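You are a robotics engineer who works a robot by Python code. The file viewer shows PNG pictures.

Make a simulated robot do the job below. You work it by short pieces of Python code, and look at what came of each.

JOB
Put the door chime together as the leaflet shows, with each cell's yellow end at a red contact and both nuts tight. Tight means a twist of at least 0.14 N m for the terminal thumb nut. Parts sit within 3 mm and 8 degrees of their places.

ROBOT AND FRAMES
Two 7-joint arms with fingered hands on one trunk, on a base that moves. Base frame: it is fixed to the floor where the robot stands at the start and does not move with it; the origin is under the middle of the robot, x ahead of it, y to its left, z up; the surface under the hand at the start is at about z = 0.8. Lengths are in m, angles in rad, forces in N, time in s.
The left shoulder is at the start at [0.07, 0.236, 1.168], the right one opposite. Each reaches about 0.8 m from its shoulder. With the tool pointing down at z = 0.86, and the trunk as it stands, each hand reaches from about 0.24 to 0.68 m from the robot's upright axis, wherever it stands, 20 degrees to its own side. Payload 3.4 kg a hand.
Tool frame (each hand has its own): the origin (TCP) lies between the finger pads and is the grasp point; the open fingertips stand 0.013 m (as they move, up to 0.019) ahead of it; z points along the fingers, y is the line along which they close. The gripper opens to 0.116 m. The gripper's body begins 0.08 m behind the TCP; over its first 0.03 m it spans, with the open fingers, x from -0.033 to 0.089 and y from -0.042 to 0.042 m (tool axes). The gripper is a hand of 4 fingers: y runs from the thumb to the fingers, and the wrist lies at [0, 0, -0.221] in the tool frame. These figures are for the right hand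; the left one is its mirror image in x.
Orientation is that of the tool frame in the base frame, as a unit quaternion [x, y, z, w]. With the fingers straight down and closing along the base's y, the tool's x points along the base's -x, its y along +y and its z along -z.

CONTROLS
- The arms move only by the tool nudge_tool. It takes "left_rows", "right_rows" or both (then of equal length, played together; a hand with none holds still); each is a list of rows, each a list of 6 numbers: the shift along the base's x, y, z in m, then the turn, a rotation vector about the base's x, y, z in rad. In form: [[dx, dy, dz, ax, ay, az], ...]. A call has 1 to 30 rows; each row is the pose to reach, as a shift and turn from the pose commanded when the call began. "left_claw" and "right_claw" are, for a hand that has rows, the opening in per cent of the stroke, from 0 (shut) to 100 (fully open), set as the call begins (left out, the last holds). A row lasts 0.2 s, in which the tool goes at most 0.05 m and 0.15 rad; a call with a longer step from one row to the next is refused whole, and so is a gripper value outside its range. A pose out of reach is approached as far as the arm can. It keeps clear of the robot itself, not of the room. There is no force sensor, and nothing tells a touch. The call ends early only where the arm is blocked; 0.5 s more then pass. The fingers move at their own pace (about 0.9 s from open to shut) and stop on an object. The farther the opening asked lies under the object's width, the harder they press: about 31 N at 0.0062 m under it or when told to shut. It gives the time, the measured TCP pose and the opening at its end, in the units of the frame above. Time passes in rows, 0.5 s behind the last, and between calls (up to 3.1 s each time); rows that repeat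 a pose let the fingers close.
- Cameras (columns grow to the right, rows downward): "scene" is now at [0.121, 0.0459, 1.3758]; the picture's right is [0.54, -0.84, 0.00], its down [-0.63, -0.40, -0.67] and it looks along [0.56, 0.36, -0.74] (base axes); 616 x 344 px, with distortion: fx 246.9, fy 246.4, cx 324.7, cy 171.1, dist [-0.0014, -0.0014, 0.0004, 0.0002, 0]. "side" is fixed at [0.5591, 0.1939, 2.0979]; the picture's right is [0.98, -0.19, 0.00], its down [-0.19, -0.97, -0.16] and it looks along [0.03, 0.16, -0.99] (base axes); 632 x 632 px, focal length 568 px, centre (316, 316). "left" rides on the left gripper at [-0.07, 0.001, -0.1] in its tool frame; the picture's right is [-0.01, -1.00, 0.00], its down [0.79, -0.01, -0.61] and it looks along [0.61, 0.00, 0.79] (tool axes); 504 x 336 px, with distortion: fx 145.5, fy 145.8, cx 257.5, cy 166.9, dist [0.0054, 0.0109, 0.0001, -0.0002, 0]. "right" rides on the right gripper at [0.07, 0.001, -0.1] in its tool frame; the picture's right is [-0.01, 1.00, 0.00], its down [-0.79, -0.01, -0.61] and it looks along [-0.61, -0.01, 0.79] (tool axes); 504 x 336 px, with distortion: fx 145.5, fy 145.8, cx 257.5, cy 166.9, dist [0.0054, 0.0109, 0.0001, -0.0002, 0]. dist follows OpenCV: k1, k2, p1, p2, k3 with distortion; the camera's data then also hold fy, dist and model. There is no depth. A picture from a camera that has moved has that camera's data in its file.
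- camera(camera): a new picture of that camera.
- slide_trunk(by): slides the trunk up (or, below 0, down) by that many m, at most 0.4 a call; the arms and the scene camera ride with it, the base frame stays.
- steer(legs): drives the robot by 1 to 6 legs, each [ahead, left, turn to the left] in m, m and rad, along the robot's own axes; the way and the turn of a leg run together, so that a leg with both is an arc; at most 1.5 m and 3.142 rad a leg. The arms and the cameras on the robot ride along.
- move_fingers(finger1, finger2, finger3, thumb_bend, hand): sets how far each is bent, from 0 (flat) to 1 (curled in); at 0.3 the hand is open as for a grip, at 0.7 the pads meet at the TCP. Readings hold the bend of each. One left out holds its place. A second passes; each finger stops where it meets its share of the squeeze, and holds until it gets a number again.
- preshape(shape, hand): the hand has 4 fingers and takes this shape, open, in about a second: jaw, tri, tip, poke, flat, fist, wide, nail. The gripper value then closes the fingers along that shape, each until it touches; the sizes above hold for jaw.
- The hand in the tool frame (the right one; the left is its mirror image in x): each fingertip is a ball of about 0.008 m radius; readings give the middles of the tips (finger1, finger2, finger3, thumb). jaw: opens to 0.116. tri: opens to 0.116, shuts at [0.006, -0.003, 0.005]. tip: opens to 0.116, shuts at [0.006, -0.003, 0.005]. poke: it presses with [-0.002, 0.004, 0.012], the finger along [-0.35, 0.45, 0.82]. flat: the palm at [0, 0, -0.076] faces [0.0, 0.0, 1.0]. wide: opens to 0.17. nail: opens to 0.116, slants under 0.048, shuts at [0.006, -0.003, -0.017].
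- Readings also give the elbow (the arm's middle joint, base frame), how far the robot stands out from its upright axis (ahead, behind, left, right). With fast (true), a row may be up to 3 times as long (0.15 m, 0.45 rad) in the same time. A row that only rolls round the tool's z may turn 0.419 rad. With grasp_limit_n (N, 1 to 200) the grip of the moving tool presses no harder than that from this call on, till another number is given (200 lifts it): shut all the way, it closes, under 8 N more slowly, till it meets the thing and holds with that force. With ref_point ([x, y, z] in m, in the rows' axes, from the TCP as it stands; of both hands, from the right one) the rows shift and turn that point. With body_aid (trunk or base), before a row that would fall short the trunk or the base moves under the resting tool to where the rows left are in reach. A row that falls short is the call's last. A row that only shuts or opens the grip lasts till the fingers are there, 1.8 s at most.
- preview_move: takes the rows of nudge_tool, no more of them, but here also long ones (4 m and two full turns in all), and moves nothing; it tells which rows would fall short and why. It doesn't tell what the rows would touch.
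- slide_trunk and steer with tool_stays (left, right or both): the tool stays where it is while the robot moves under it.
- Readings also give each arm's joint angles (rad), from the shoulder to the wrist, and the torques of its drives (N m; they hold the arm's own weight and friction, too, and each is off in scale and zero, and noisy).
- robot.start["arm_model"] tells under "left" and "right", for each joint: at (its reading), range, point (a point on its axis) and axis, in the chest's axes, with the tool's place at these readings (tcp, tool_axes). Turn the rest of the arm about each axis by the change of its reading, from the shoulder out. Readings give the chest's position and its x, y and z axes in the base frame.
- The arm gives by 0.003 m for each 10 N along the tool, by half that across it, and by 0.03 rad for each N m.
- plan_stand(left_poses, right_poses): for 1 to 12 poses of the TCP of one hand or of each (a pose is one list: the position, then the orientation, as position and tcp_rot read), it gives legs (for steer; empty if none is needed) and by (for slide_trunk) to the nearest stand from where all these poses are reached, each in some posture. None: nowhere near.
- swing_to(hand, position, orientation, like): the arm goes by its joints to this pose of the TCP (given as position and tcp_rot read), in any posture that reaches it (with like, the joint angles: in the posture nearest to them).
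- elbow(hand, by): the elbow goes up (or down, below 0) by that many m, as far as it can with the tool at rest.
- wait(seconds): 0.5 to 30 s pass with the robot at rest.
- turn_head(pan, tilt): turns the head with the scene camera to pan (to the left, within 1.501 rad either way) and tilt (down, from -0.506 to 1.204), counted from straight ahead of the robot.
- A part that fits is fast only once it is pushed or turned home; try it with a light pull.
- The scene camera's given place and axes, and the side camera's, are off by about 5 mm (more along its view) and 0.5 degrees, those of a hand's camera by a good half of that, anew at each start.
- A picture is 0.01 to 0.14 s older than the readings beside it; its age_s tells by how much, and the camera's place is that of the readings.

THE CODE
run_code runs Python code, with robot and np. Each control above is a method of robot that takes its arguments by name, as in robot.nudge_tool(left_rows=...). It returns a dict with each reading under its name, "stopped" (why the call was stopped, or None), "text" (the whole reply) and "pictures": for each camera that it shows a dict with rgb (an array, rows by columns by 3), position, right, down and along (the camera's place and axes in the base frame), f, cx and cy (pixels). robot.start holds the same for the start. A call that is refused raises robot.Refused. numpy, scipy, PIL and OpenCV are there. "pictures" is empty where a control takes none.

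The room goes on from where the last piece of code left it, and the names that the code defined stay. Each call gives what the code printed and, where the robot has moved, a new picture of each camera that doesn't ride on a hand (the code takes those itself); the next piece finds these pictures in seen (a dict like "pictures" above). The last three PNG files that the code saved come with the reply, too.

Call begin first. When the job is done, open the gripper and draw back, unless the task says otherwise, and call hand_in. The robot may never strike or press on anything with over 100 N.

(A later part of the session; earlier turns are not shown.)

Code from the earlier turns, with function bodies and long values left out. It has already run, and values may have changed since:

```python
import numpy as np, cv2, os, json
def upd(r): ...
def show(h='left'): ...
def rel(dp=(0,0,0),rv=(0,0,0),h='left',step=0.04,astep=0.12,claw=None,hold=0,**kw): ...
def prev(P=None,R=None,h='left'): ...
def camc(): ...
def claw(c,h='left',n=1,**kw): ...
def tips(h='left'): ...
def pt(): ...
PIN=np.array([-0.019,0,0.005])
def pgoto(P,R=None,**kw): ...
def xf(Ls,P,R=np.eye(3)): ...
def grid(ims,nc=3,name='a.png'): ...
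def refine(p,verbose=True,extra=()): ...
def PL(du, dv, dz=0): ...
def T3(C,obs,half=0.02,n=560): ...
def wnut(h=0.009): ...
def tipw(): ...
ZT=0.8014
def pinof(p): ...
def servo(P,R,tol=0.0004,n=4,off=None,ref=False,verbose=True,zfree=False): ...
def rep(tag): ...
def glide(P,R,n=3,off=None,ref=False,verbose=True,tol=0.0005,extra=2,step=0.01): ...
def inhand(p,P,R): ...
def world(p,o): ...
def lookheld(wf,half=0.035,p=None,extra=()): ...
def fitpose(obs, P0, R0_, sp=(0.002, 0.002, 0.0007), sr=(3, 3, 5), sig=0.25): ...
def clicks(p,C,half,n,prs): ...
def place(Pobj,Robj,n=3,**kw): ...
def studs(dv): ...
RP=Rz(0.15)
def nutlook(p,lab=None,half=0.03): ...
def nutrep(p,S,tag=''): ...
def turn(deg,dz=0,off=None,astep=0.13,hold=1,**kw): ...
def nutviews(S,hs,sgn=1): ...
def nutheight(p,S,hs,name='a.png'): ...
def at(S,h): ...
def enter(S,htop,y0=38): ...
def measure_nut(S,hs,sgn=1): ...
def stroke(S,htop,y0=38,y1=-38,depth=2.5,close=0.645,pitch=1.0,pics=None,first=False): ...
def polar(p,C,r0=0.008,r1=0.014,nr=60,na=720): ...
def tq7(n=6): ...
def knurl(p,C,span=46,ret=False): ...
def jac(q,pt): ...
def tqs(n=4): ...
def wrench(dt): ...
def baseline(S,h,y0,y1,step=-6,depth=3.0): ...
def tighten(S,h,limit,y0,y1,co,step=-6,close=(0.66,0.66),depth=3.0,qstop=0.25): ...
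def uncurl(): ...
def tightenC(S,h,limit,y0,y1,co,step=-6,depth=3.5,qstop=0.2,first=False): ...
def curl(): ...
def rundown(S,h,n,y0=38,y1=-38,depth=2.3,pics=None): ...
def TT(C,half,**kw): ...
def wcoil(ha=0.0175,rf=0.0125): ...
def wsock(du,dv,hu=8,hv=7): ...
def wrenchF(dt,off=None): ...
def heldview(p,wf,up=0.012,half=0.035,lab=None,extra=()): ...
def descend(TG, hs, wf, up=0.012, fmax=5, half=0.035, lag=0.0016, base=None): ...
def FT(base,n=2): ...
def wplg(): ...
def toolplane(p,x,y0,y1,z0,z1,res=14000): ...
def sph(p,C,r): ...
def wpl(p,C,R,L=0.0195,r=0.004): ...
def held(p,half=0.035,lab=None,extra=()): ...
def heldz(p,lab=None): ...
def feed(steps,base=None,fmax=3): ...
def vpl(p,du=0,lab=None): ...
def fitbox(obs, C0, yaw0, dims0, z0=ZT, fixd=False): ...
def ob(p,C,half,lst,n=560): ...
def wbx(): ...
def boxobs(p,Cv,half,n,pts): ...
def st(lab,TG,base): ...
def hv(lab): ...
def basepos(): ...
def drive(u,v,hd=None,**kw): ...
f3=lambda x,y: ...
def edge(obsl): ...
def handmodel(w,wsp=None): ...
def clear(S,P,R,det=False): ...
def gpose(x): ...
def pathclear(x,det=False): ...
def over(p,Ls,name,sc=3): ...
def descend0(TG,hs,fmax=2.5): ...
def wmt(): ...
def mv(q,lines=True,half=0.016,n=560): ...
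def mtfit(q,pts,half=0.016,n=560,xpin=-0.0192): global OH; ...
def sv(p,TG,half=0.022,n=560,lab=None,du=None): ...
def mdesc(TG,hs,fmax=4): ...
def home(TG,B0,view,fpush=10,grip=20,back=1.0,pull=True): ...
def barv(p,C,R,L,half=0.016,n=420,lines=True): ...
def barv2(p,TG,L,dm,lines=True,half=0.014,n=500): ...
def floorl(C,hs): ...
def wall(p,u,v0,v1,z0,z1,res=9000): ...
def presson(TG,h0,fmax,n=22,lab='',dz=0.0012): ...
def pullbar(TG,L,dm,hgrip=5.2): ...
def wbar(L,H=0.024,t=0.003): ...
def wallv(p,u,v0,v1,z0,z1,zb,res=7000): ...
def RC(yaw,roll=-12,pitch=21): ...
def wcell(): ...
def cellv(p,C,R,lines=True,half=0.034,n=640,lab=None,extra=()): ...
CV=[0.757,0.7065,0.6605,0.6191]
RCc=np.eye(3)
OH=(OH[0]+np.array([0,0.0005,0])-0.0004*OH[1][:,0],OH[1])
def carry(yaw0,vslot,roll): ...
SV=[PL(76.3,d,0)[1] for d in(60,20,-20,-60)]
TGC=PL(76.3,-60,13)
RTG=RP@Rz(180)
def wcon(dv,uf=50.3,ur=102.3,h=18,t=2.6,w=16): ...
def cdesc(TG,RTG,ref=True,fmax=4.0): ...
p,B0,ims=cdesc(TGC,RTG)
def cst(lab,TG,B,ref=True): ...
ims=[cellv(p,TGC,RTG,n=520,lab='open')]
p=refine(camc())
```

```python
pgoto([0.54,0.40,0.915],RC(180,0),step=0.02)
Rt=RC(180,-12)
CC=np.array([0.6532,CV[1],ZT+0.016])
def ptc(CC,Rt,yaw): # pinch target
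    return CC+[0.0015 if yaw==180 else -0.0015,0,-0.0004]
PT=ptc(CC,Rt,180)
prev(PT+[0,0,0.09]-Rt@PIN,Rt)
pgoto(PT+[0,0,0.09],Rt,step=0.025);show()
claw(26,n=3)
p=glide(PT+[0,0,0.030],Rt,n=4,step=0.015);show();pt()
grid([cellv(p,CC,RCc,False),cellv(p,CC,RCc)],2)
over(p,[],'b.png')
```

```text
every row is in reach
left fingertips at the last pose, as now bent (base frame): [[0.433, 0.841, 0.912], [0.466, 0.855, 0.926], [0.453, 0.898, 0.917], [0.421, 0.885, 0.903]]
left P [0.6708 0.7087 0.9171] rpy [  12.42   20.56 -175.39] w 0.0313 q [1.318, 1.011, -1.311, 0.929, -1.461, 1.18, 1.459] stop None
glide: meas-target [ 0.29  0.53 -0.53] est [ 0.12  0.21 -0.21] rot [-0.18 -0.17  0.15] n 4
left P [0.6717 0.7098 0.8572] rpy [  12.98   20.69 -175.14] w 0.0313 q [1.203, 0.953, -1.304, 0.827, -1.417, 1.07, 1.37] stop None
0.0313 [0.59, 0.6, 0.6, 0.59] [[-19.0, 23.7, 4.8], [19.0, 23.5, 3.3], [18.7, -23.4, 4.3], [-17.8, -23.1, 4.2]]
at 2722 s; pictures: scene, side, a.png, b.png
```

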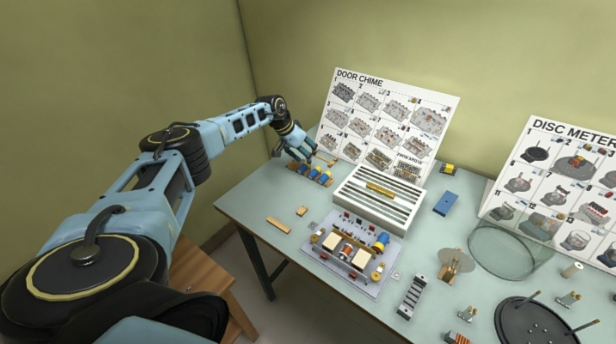

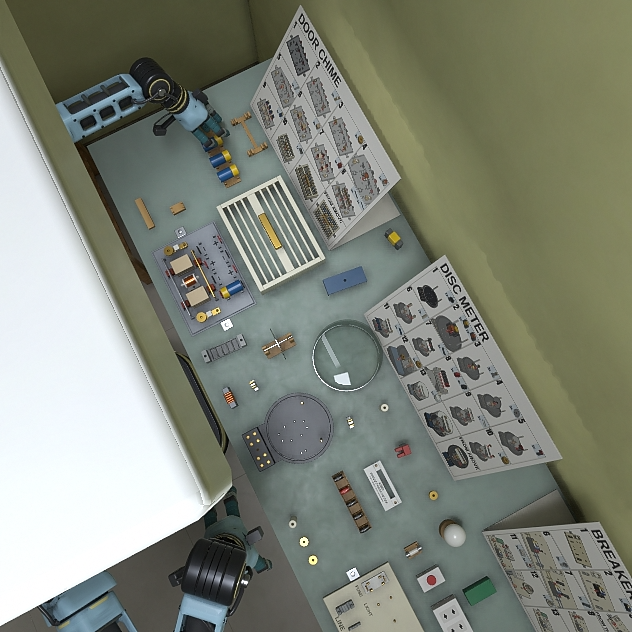

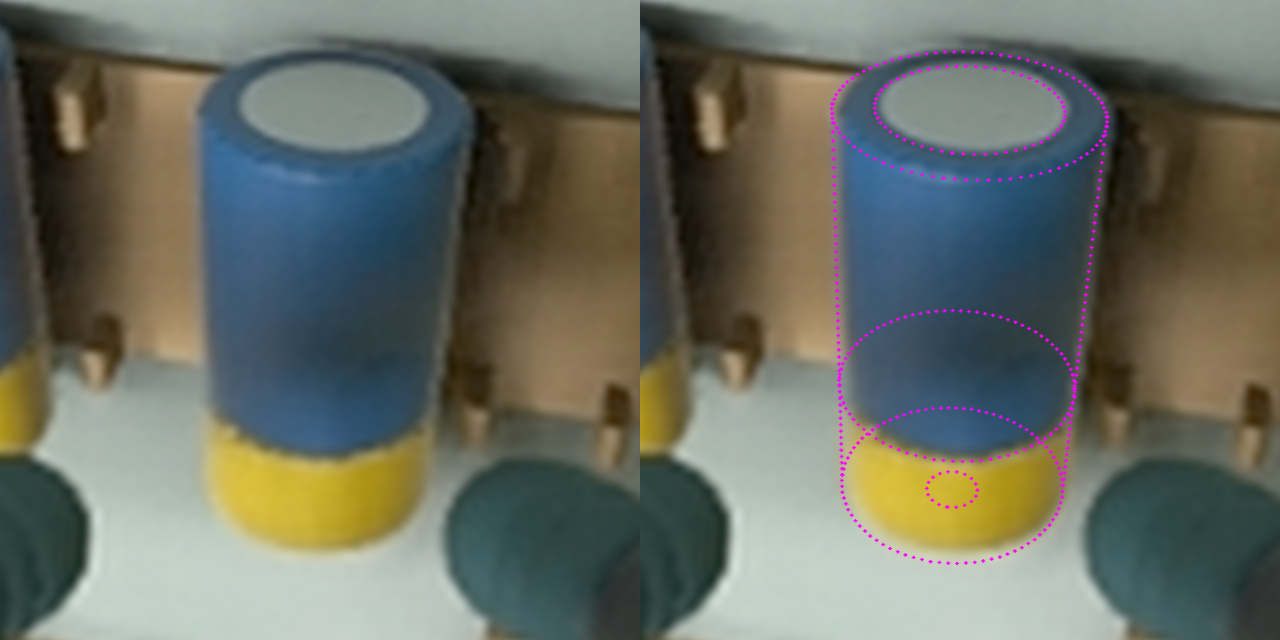

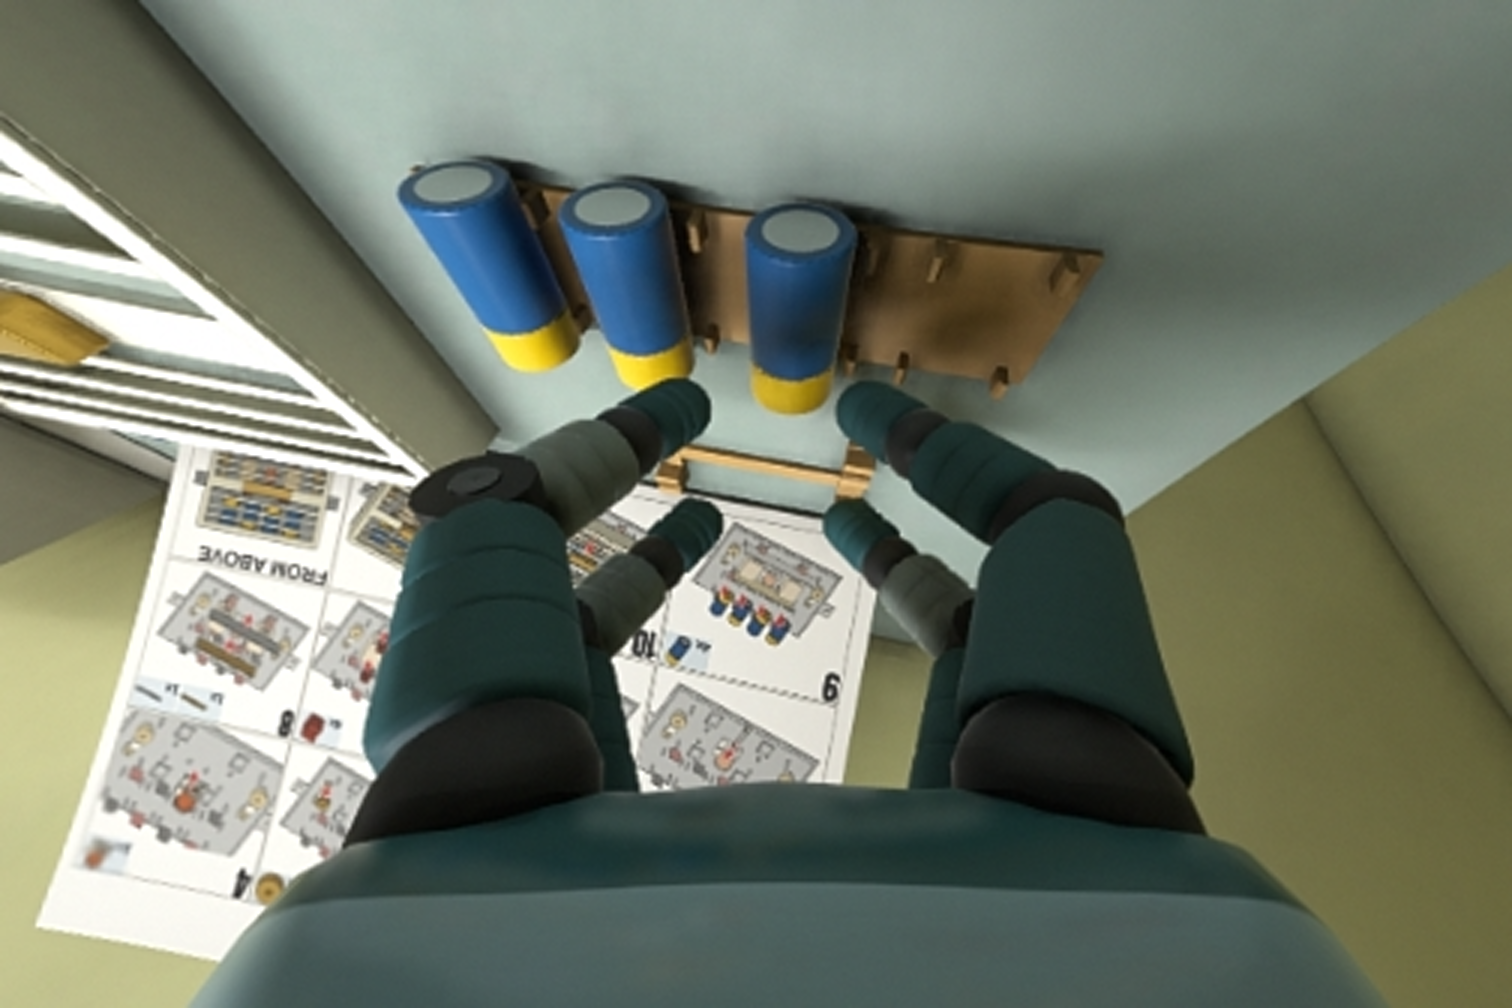

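```python
def cpick(CC,Rt,yaw,dz=0.0006,dv=0.0):
    global OH
    PT=CC+[0.001 if yaw==180 else -0.001,dv,dz]
    p=glide(PT+[0,0,0.009],Rt,n=3)
    p=glide(PT,Rt,n=2)
    ims=[cellv(p,CC,RCc,n=560)]
    claw(0,n=5,grasp_limit_n=6);pt()
    claw(0,n=2,grasp_limit_n=16);pt()
    p=camc();OH=inhand(p,CC,RCc);print(OH[0])
    ims.append(cellv(p,*world(p,OH),n=560))
    rel([0,0,0.014],step=0.003,hold=1);pt()
    p=camc();ims.append(cellv(p,*world(p,OH),n=560))
    ims.append(cellv(p,*world(p,OH),lines=False,n=560))
    grid(ims,2);return p
CC=np.array([0.6527,0.7069,ZT+0.016])
p=cpick(CC,Rt,180)
```

```text
glide: meas-target [ 0.03  0.37 -0.23] est [ 0.01  0.15 -0.09] rot [0.18 0.28 0.08] n 3
glide: meas-target [ 0.31  0.36 -0.17] est [ 0.13  0.14 -0.07] rot [-0.04 -0.32 -0.01] n 3
0.0189 [0.63, 0.72, 0.7, 0.61] [[-20.3, 18.9, 2.4], [18.8, 3.9, 2.9], [19.1, -7.6, 2.5], [-19.1, -18.4, 4.1]]
0.0173 [0.63, 0.72, 0.71, 0.62] [[-19.5, 17.9, 2.8], [18.8, 3.9, 2.9], [18.2, -5.9, 3.5], [-18.8, -16.8, 2.0]]
[-0.02   -0.0015  0.0054]
0.0173 [0.63, 0.72, 0.71, 0.62] [[-19.5, 17.9, 2.8], [18.8, 3.9, 2.9], [18.2, -5.9, 3.5], [-18.8, -16.8, 2.0]]
at 2730 s; pictures: scene, side, a.png
```

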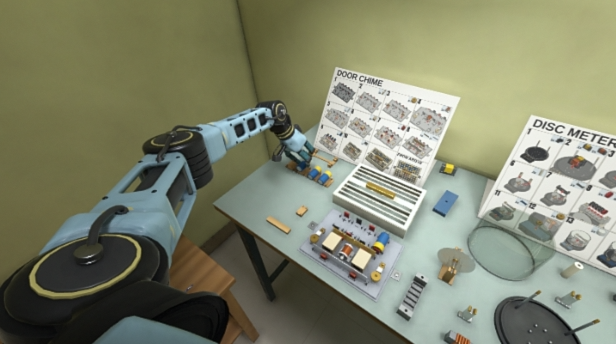

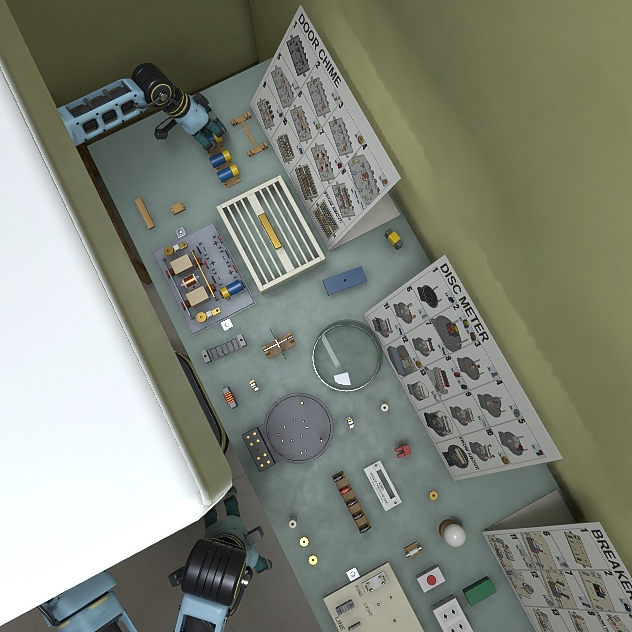

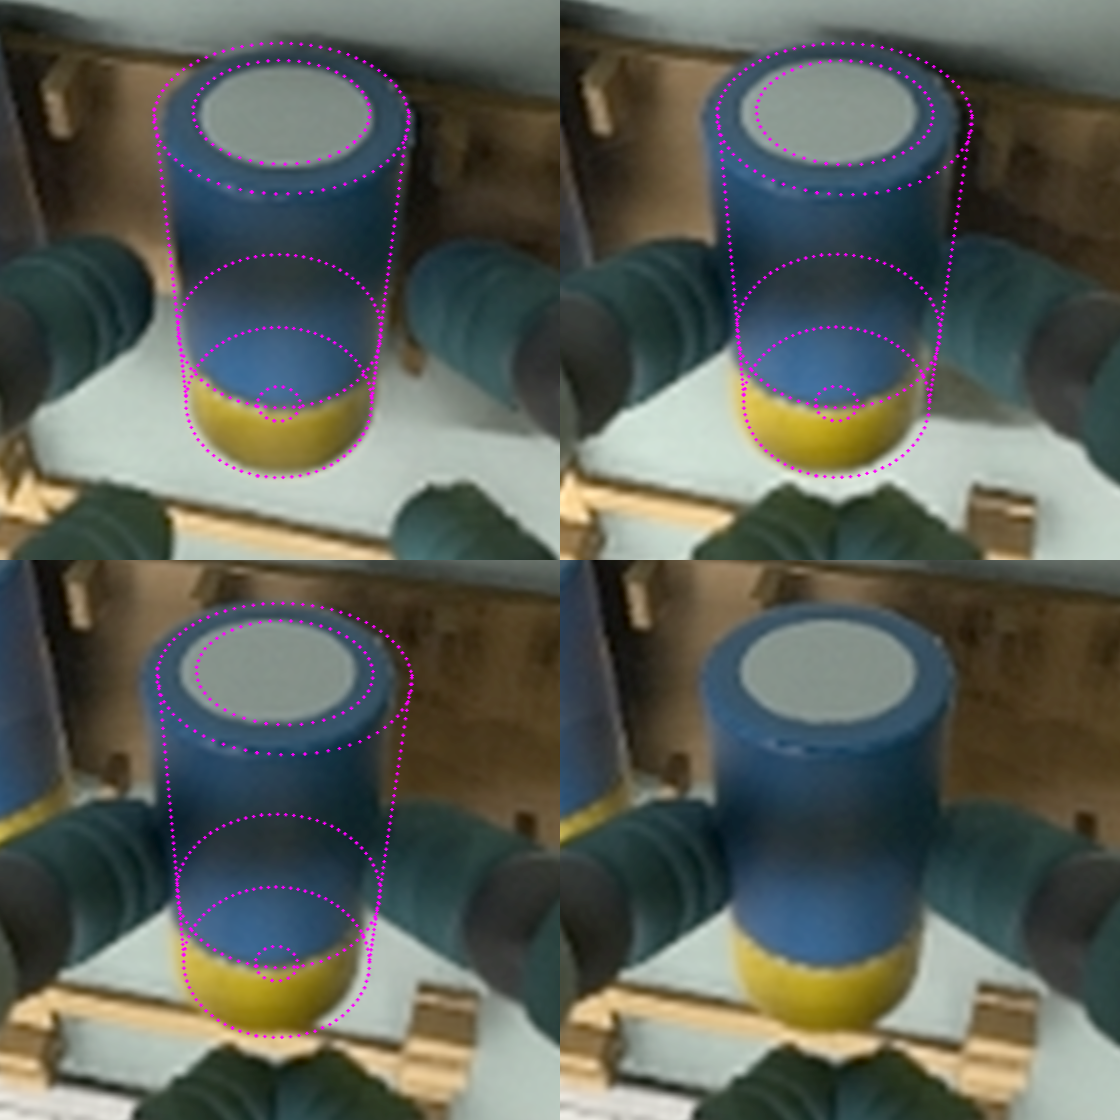

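```python
OH=(OH[0]+np.array([0,0.00165,0]),OH[1])
ims=[cellv(p,*world(p,OH),n=560)]
upd(robot.wait(seconds=12));pt()
p=camc();ims.append(cellv(p,*world(p,OH),n=560))
grid(ims,2)
```

```text
0.0172 [0.64, 0.72, 0.71, 0.62] [[-19.5, 17.9, 2.8], [18.8, 3.9, 2.9], [18.2, -5.9, 3.5], [-19.0, -17.2, 3.6]]
at 2742 s; pictures: scene, side, a.png
```

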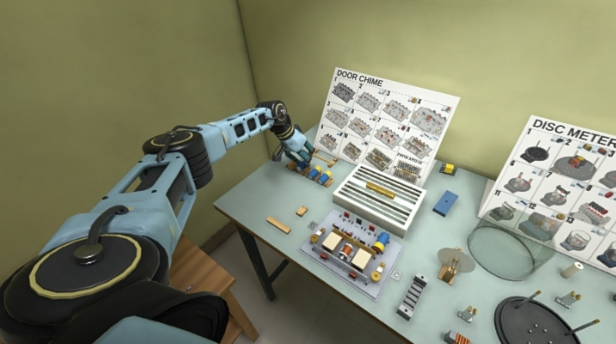

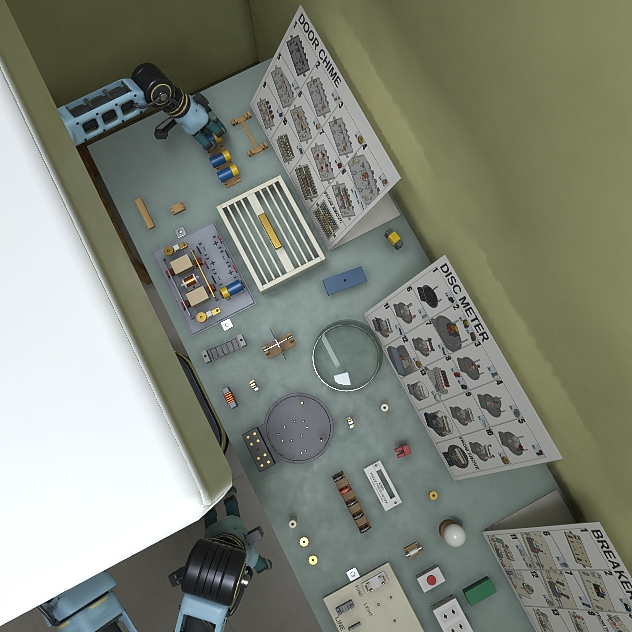

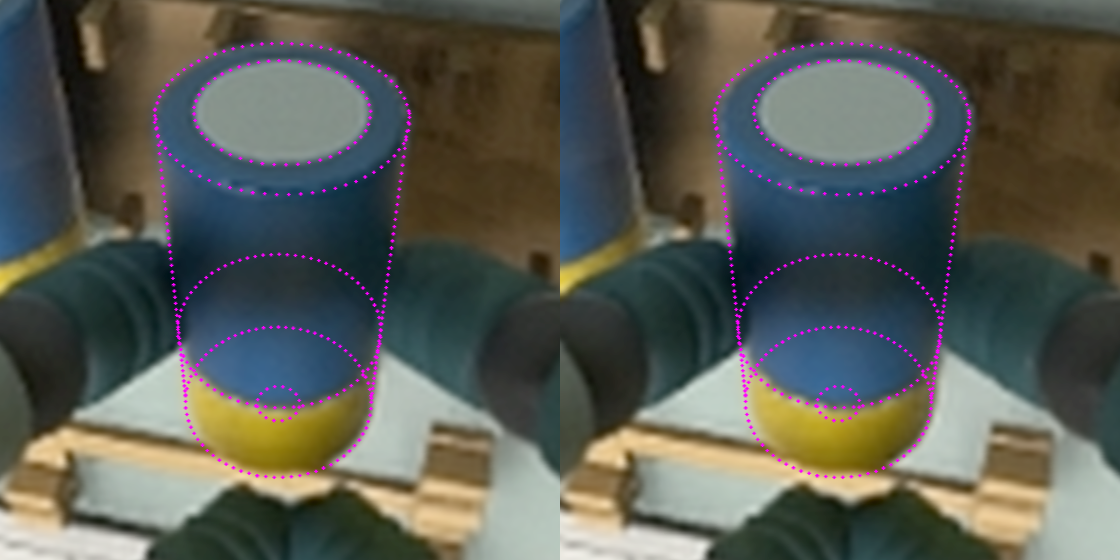

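```python
rel([0,0,0.03],step=0.01)
pgoto([0.62,0.66,0.925],Rt,step=0.02)
prev(np.array([0.538,SV[2],0.90])-Rt@PIN,Rt)
pgoto([0.538,0.50,0.915],Rt,step=0.02)
pgoto([0.538,SV[2],0.90],Rt,step=0.02);show();pt()
TGC=PL(76.7,-20,13);RTG=RP.copy()
p=place(TGC+[0,0,0.036],RTG,n=3,ref=True);show()
over(p,xf(wcell(),TGC,RTG),'b.png')
grid([cellv(p,*world(p,OH)),cellv(p,TGC,RTG,lines=False)],2)
```

```text
every row is in reach
left fingertips at the last pose, as now bent (base frame): [[0.405, 0.521, 0.905], [0.434, 0.547, 0.915], [0.431, 0.556, 0.913], [0.395, 0.554, 0.897]]
left P [0.5543 0.4021 0.9098] rpy [  12.71   20.42 -175.59] w 0.0171 q [1.316, 1.009, -1.47, 2.039, -1.967, 1.168, 2.677] stop None
0.0171 [0.64, 0.72, 0.71, 0.62] [[-19.5, 16.8, 2.8], [18.8, 3.9, 2.9], [18.2, -5.9, 3.5], [-19.0, -17.2, 3.6]]
glide: meas-target [ 0.49  0.26 -0.92] est [ 0.2   0.11 -0.37] rot [-0.05 -0.24  0.26] n 5
left P [0.5532 0.404  0.8668] rpy [  12.89   21.04 -174.75] w 0.0171 q [1.227, 0.995, -1.508, 2.007, -2.082, 1.084, 2.716] stop None
at 2753 s; pictures: scene, side, b.png, a.png
```

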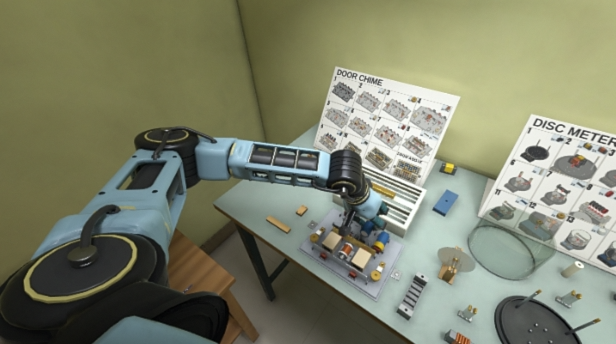

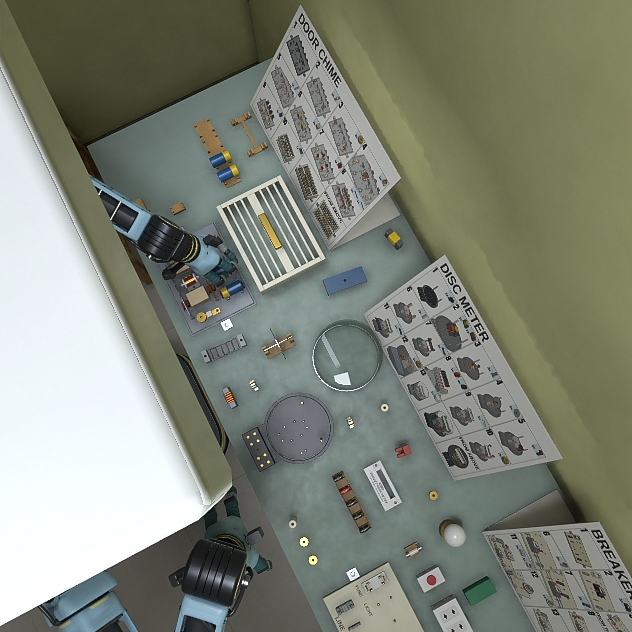

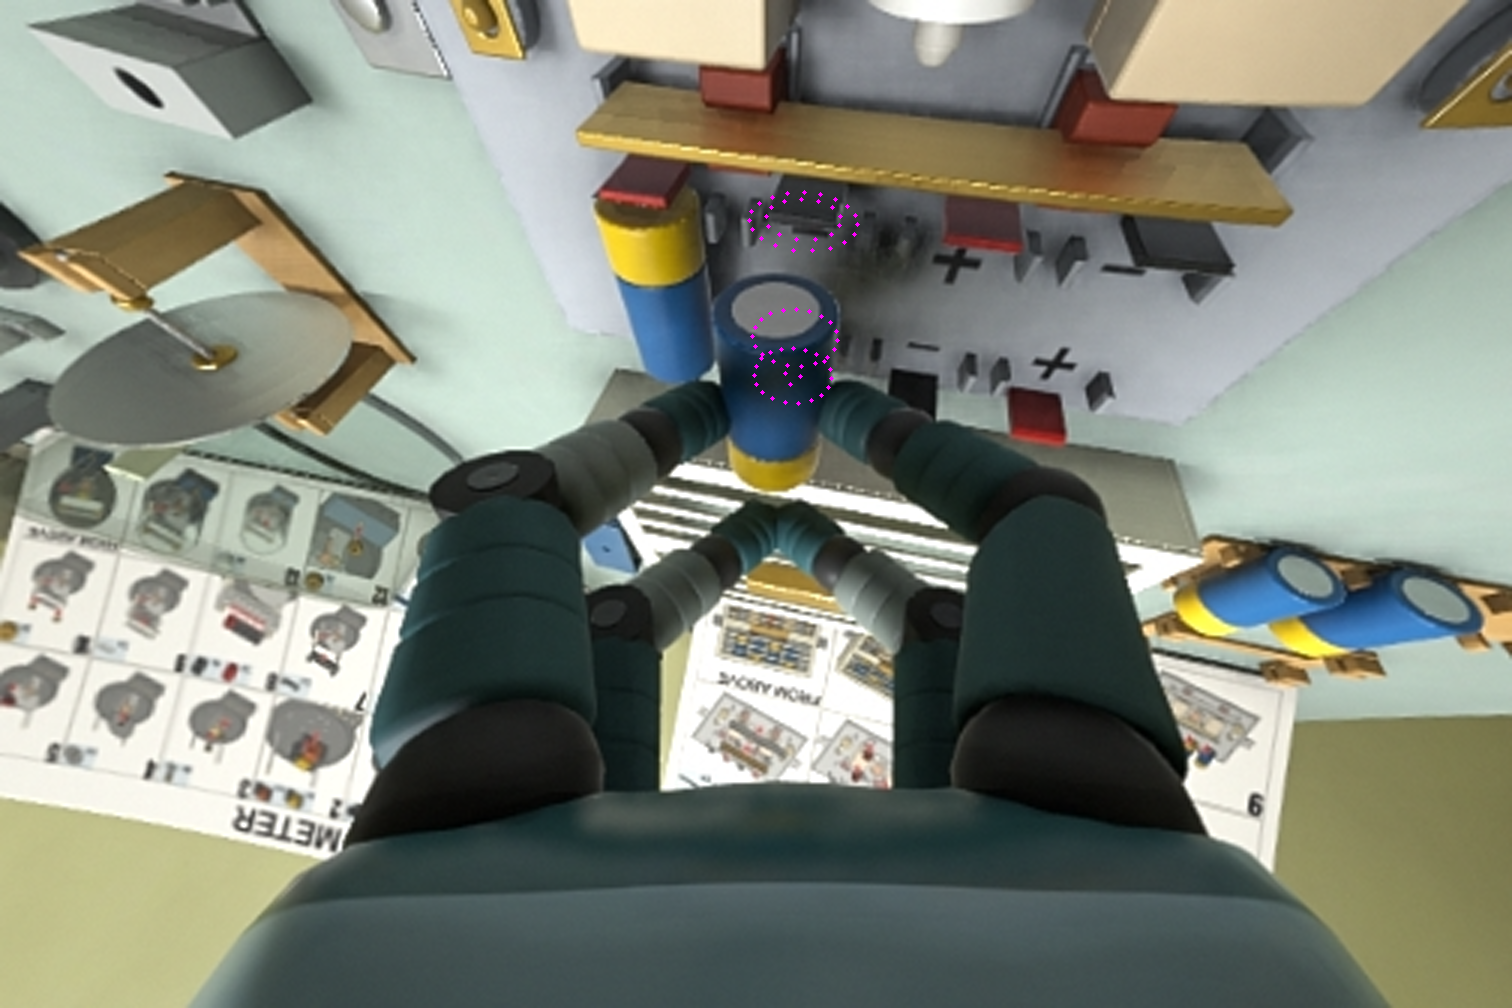

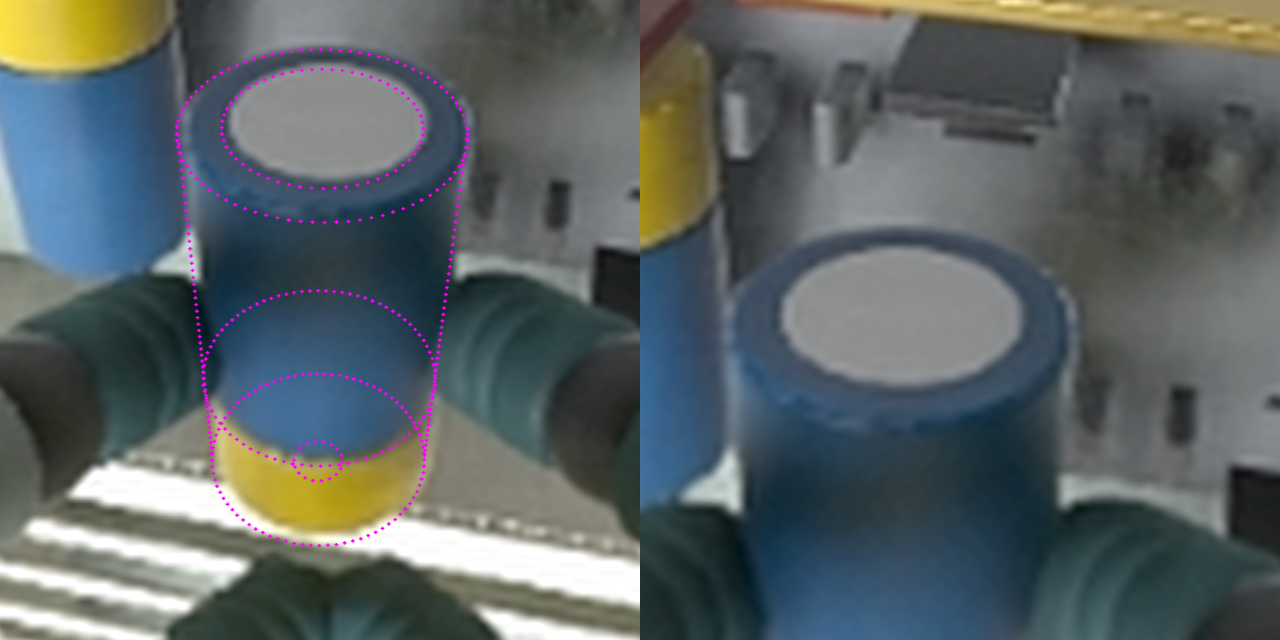

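```python
OH=(OH[0]+np.array([0,-0.00035,0])+OH[1]@np.array([-0.0002,0,-0.0007]),OH[1])
def cdesc(TG,RTG,ref=True,fmax=3.5):
    p=place(TG+[0,0,0.024],RTG,n=3,ref=ref)
    B=tqs(3);ims=[cellv(p,*world(p,OH),n=520,lab=24)]
    h=24;F=np.zeros(3);C=world(p,OH)[0]
    for k in range(16):
        d=3 if h>5 else 1
        e=np.clip(-0.3*(C-TG)[:2],-0.00025,0.00025)
        for i in(0,1):
            if abs(F[i])>1.8: e[i]=-np.sign(F[i])*0.0004
        rel([e[0],e[1],-d/1000],hold=1,step=0.002);h-=d
        F=FT(B);p=refine(camc(),False) if ref else camc();C,Rr=world(p,OH)
        print('h',h,((C-TG)*1000).round(2),'F',F.round(1),(tips()[[0,3]]*1000).round(1).tolist())
        if h in(15,9): ims.append(cellv(p,C,Rr,n=520,lab=h))
        if -F[2]>fmax: break
    ims.append(cellv(p,C,Rr,n=520,lab=h))
    return p,B,ims
p,B0,ims=cdesc(TGC,RTG)
grid(ims,2)
```

```text
glide: meas-target [-0.16  0.2   0.54] est [-0.06  0.08  0.22] rot [-0.04 -0.13 -0.18] n 4
h 21 [-0.3   0.59 21.44] F [ 0.4 -0.2 -0.6] [[-19.5, 16.8, 2.8], [-19.0, -17.2, 3.6]]
h 18 [ 0.32  0.35 18.42] F [-0.   0.   0.2] [[-19.5, 16.8, 2.8], [-19.0, -17.2, 3.6]]
h 15 [ 0.21  0.4  15.3 ] F [ 0.6 -0.3 -1. ] [[-19.5, 16.8, 2.8], [-19.0, -17.2, 3.6]]
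h 12 [ 0.46  0.87 11.79] F [ 0.1 -0.2 -0.1] [[-19.5, 16.8, 2.8], [-19.0, -17.2, 3.6]]
h 9 [-0.37 -0.1   9.76] F [ 0.1 -0.1 -0.4] [[-19.5, 16.8, 2.8], [-19.0, -17.2, 3.6]]
h 6 [-0.2   0.32  6.27] F [ 0.3 -0.3 -0.9] [[-19.5, 16.8, 2.8], [-19.0, -17.2, 3.6]]
h 3 [-0.74 -0.6   3.12] F [ 0.2 -0.1 -0.3] [[-19.5, 16.8, 2.8], [-19.0, -17.2, 3.6]]
h 2 [0.33 0.28 1.86] F [ 0.3 -0.2 -0.6] [[-19.5, 16.8, 2.8], [-19.0, -17.2, 3.6]]
h 1 [-0.8  -0.26  1.69] F [ 0.2 -0.1 -0.6] [[-19.5, 16.8, 2.8], [-19.0, -17.2, 3.6]]
h 0 [ 0.06 -0.36  0.06] F [-0.1  0.1 -0. ] [[-19.5, 16.8, 2.8], [-19.0, -17.2, 3.6]]
h -1 [-0.02 -0.16 -0.3 ] F [-0.8  0.1 -2.2] [[-19.5, 16.8, 2.8], [-19.0, -17.2, 3.6]]
h -2 [-0.19 -0.26 -0.28] F [-0.  -0.1 -4.8] [[-19.5, 16.8, 2.8], [-19.0, -17.2, 3.6]]
at 2771 s; pictures: scene, side, a.png
```

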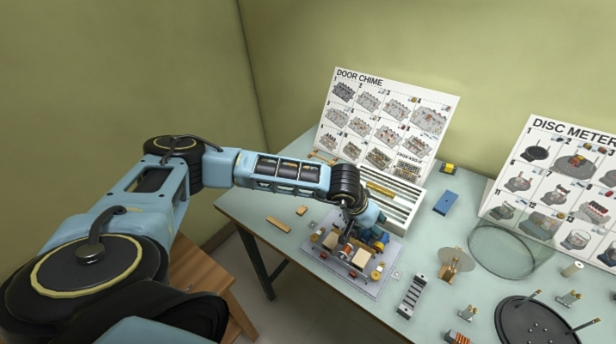

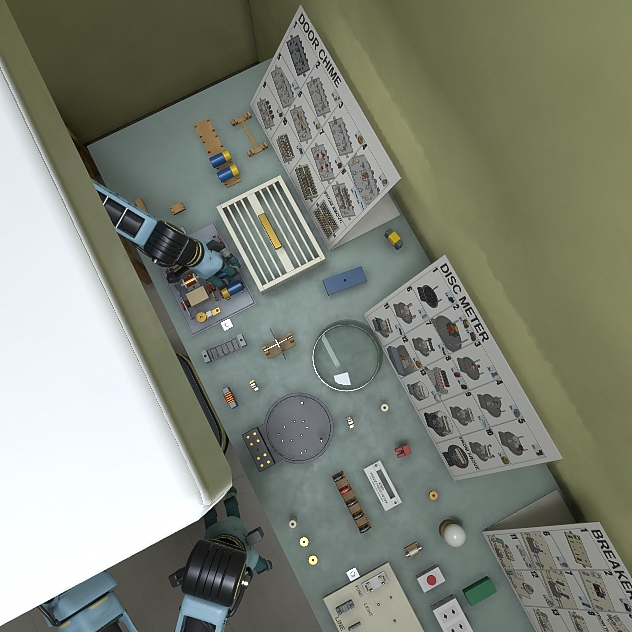

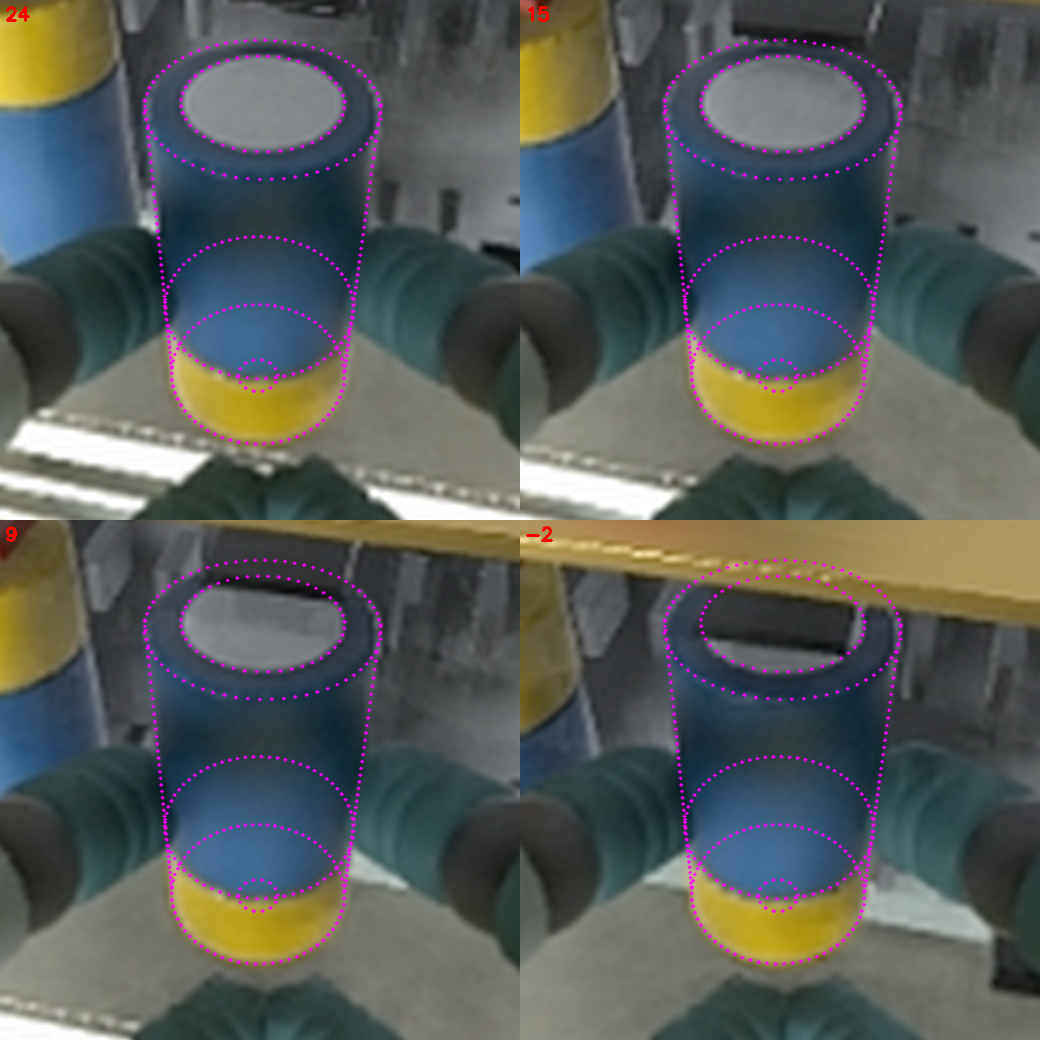

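```python
def crelease(TG,RTG,B,ref=True):
    tot=0
    for k in range(4):
        rel([0,0,-0.0012],step=0.001,hold=1);tot+=0.0012;p,F,e=cst('push%d'%k,TG,B,ref)
        if -F[2]>9:break
    rel([0,0,tot+0.0008],step=0.002,hold=1);p,F,e=cst('back',TG,B,ref)
    claw(22.5,n=5);pt()
    p,F,e=cst('open',TG,B,ref);ims=[cellv(p,TG,RTG,n=520,lab='open')]
    rel([0,0.0003,0.004],hold=1,step=0.002);cst('up4',TG,B,ref)
    rel([0,0.0,0.012],hold=1,step=0.003);cst('up16',TG,B,ref)
    rel([0,0,0.025],hold=1,step=0.008)
    p=refine(camc()) if ref else camc();ims.append(cellv(p,TG,RTG,n=520,lab='up'))
    grid(ims,2);over(p,[],'b.png');return p
p=crelease(TGC,RTG,B0)
```

```text
push0 [ 0.03 -0.35 -0.58] F [ 0.7 -1.1 -7.2] [[-19.5, 16.8, 2.8], [-19.0, -17.2, 3.6]]
push1 [-0.13 -0.38 -0.77] F [ 0.3 -0.7 -9.3] [[-19.5, 16.8, 2.8], [-19.0, -17.2, 3.6]]
back [ 0.08 -0.55 -0.33] F [ 0.8 -0.8 -3.5] [[-19.5, 16.8, 2.8], [-19.0, -17.2, 3.6]]
0.0214 [0.61, 0.7, 0.68, 0.61] [[-19.2, 20.9, 1.8], [18.7, 8.6, 3.6], [18.6, -11.1, 2.9], [-19.3, -19.4, 4.3]]
open [ 1.23  0.12 -1.48] F [-0.3 -1.  -0.3] [[-19.2, 20.9, 1.8], [-18.6, -17.9, 3.2]]
up4 [-0.21  0.28  3.25] F [ 0.3  0.1 -0.9] [[-18.7, 19.2, 3.6], [-18.6, -17.9, 3.2]]
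up16 [ 0.19  0.04 15.02] F [ 0.3 -0.2 -1.2] [[-18.9, 21.4, 4.8], [-19.0, -20.9, 4.3]]
refine 3 [ 0.29 -0.99  0.2 ] [-0.01 -0.04 -0.09]
at 2782 s; pictures: scene, side, a.png, b.png
```

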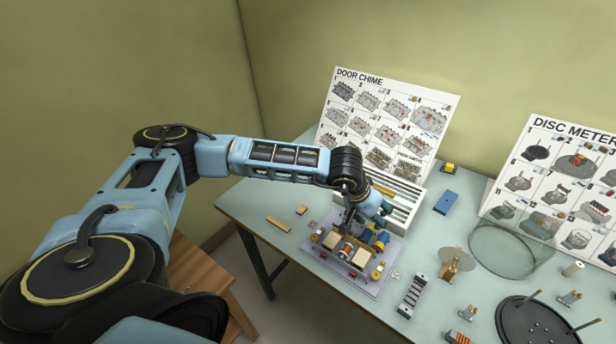

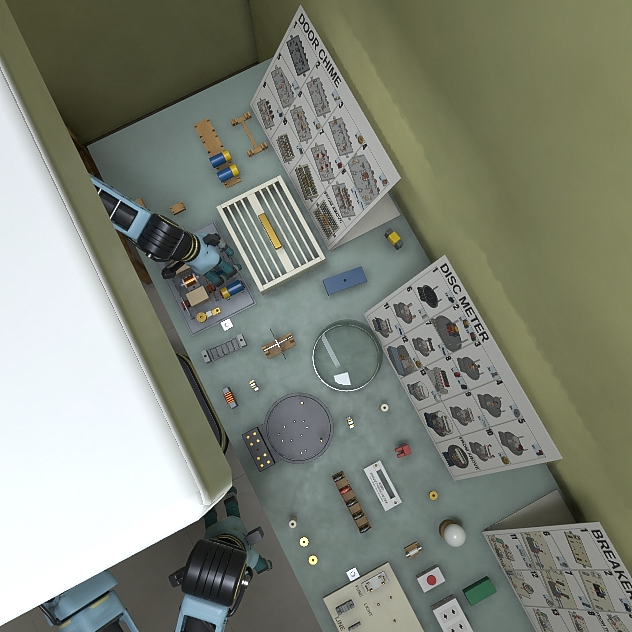

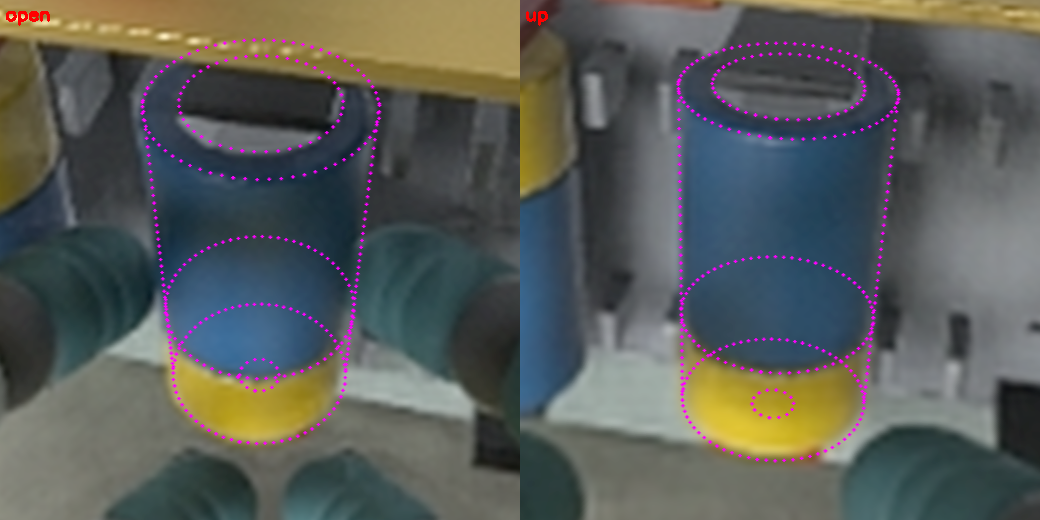

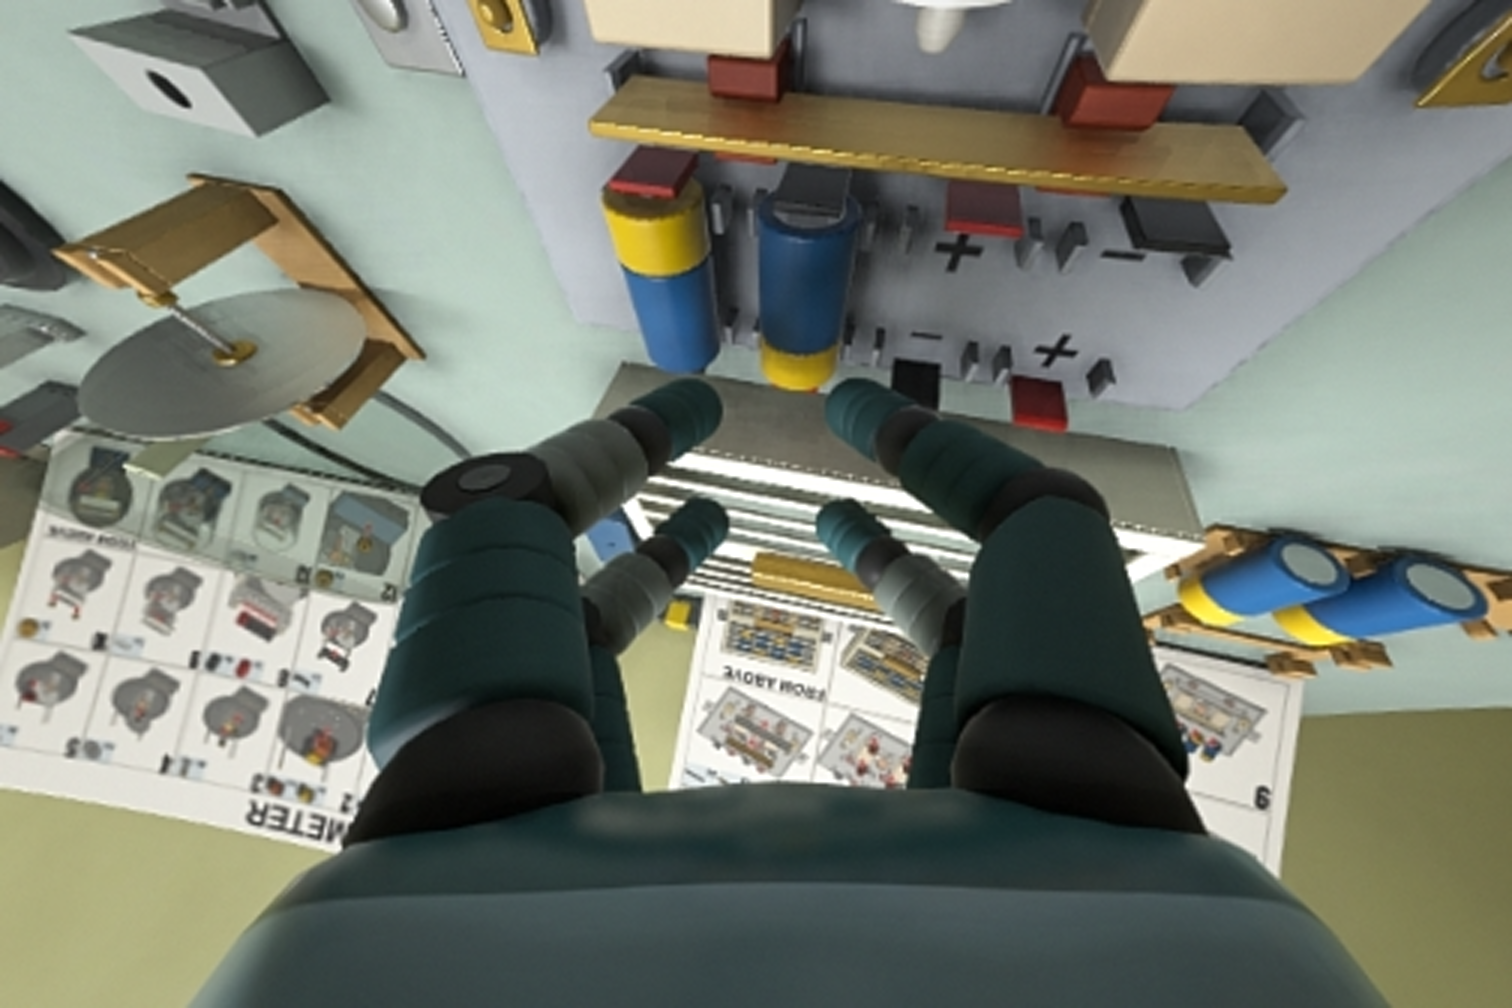

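```python
pgoto([0.54,0.46,0.92],RC(180,0),step=0.02)
pgoto([0.55,0.57,0.925],RC(90,0,10),step=0.02)
pgoto([0.56,0.59,0.925],RC(0,0),step=0.02)
drive(0.16,0.32,0)
Rt=RC(0,-12)
CC=np.array([0.6530,CV[2],ZT+0.016])
PT=ptc(CC,Rt,0)
prev(PT+[0,0,0.08]-Rt@PIN,Rt)
pgoto(PT+[0,0,0.08],Rt,step=0.025);show()
claw(25,n=4)
p=glide(PT+[0,0,0.030],Rt,n=4,step=0.015);show();pt()
grid([cellv(p,CC,RCc,False),cellv(p,CC,RCc)],2)
over(p,xf(wcell(),np.array([0.653,CV[3],ZT+0.016]),RCc),'b.png')
```

```text
base [ 0.161  0.319 -0.213] None
every row is in reach
left fingertips at the last pose, as now bent (base frame): [[0.431, 0.838, 0.893], [0.396, 0.831, 0.906], [0.408, 0.792, 0.915], [0.442, 0.799, 0.901]]
left P [0.6367 0.6638 0.9059] rpy [-12.83  20.81  -4.63] w 0.0258 q [1.314, 0.916, -1.377, 1.176, -1.422, 1.812, -1.335] stop None
glide: meas-target [-0.25 -0.2   0.37] est [-0.1  -0.08  0.15] rot [-0.04 -0.04  0.04] n 5
left P [0.6357 0.6629 0.859 ] rpy [-12.86  20.47  -4.59] w 0.029 q [1.234, 0.888, -1.395, 1.127, -1.445, 1.714, -1.379] stop None
0.029 [0.6, 0.6, 0.6, 0.6] [[-19.5, 22.8, 3.6], [19.0, 23.2, 4.3], [19.3, -22.0, 4.1], [-18.9, -22.9, 4.4]]
at 2798 s; pictures: scene, side, a.png, b.png
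```

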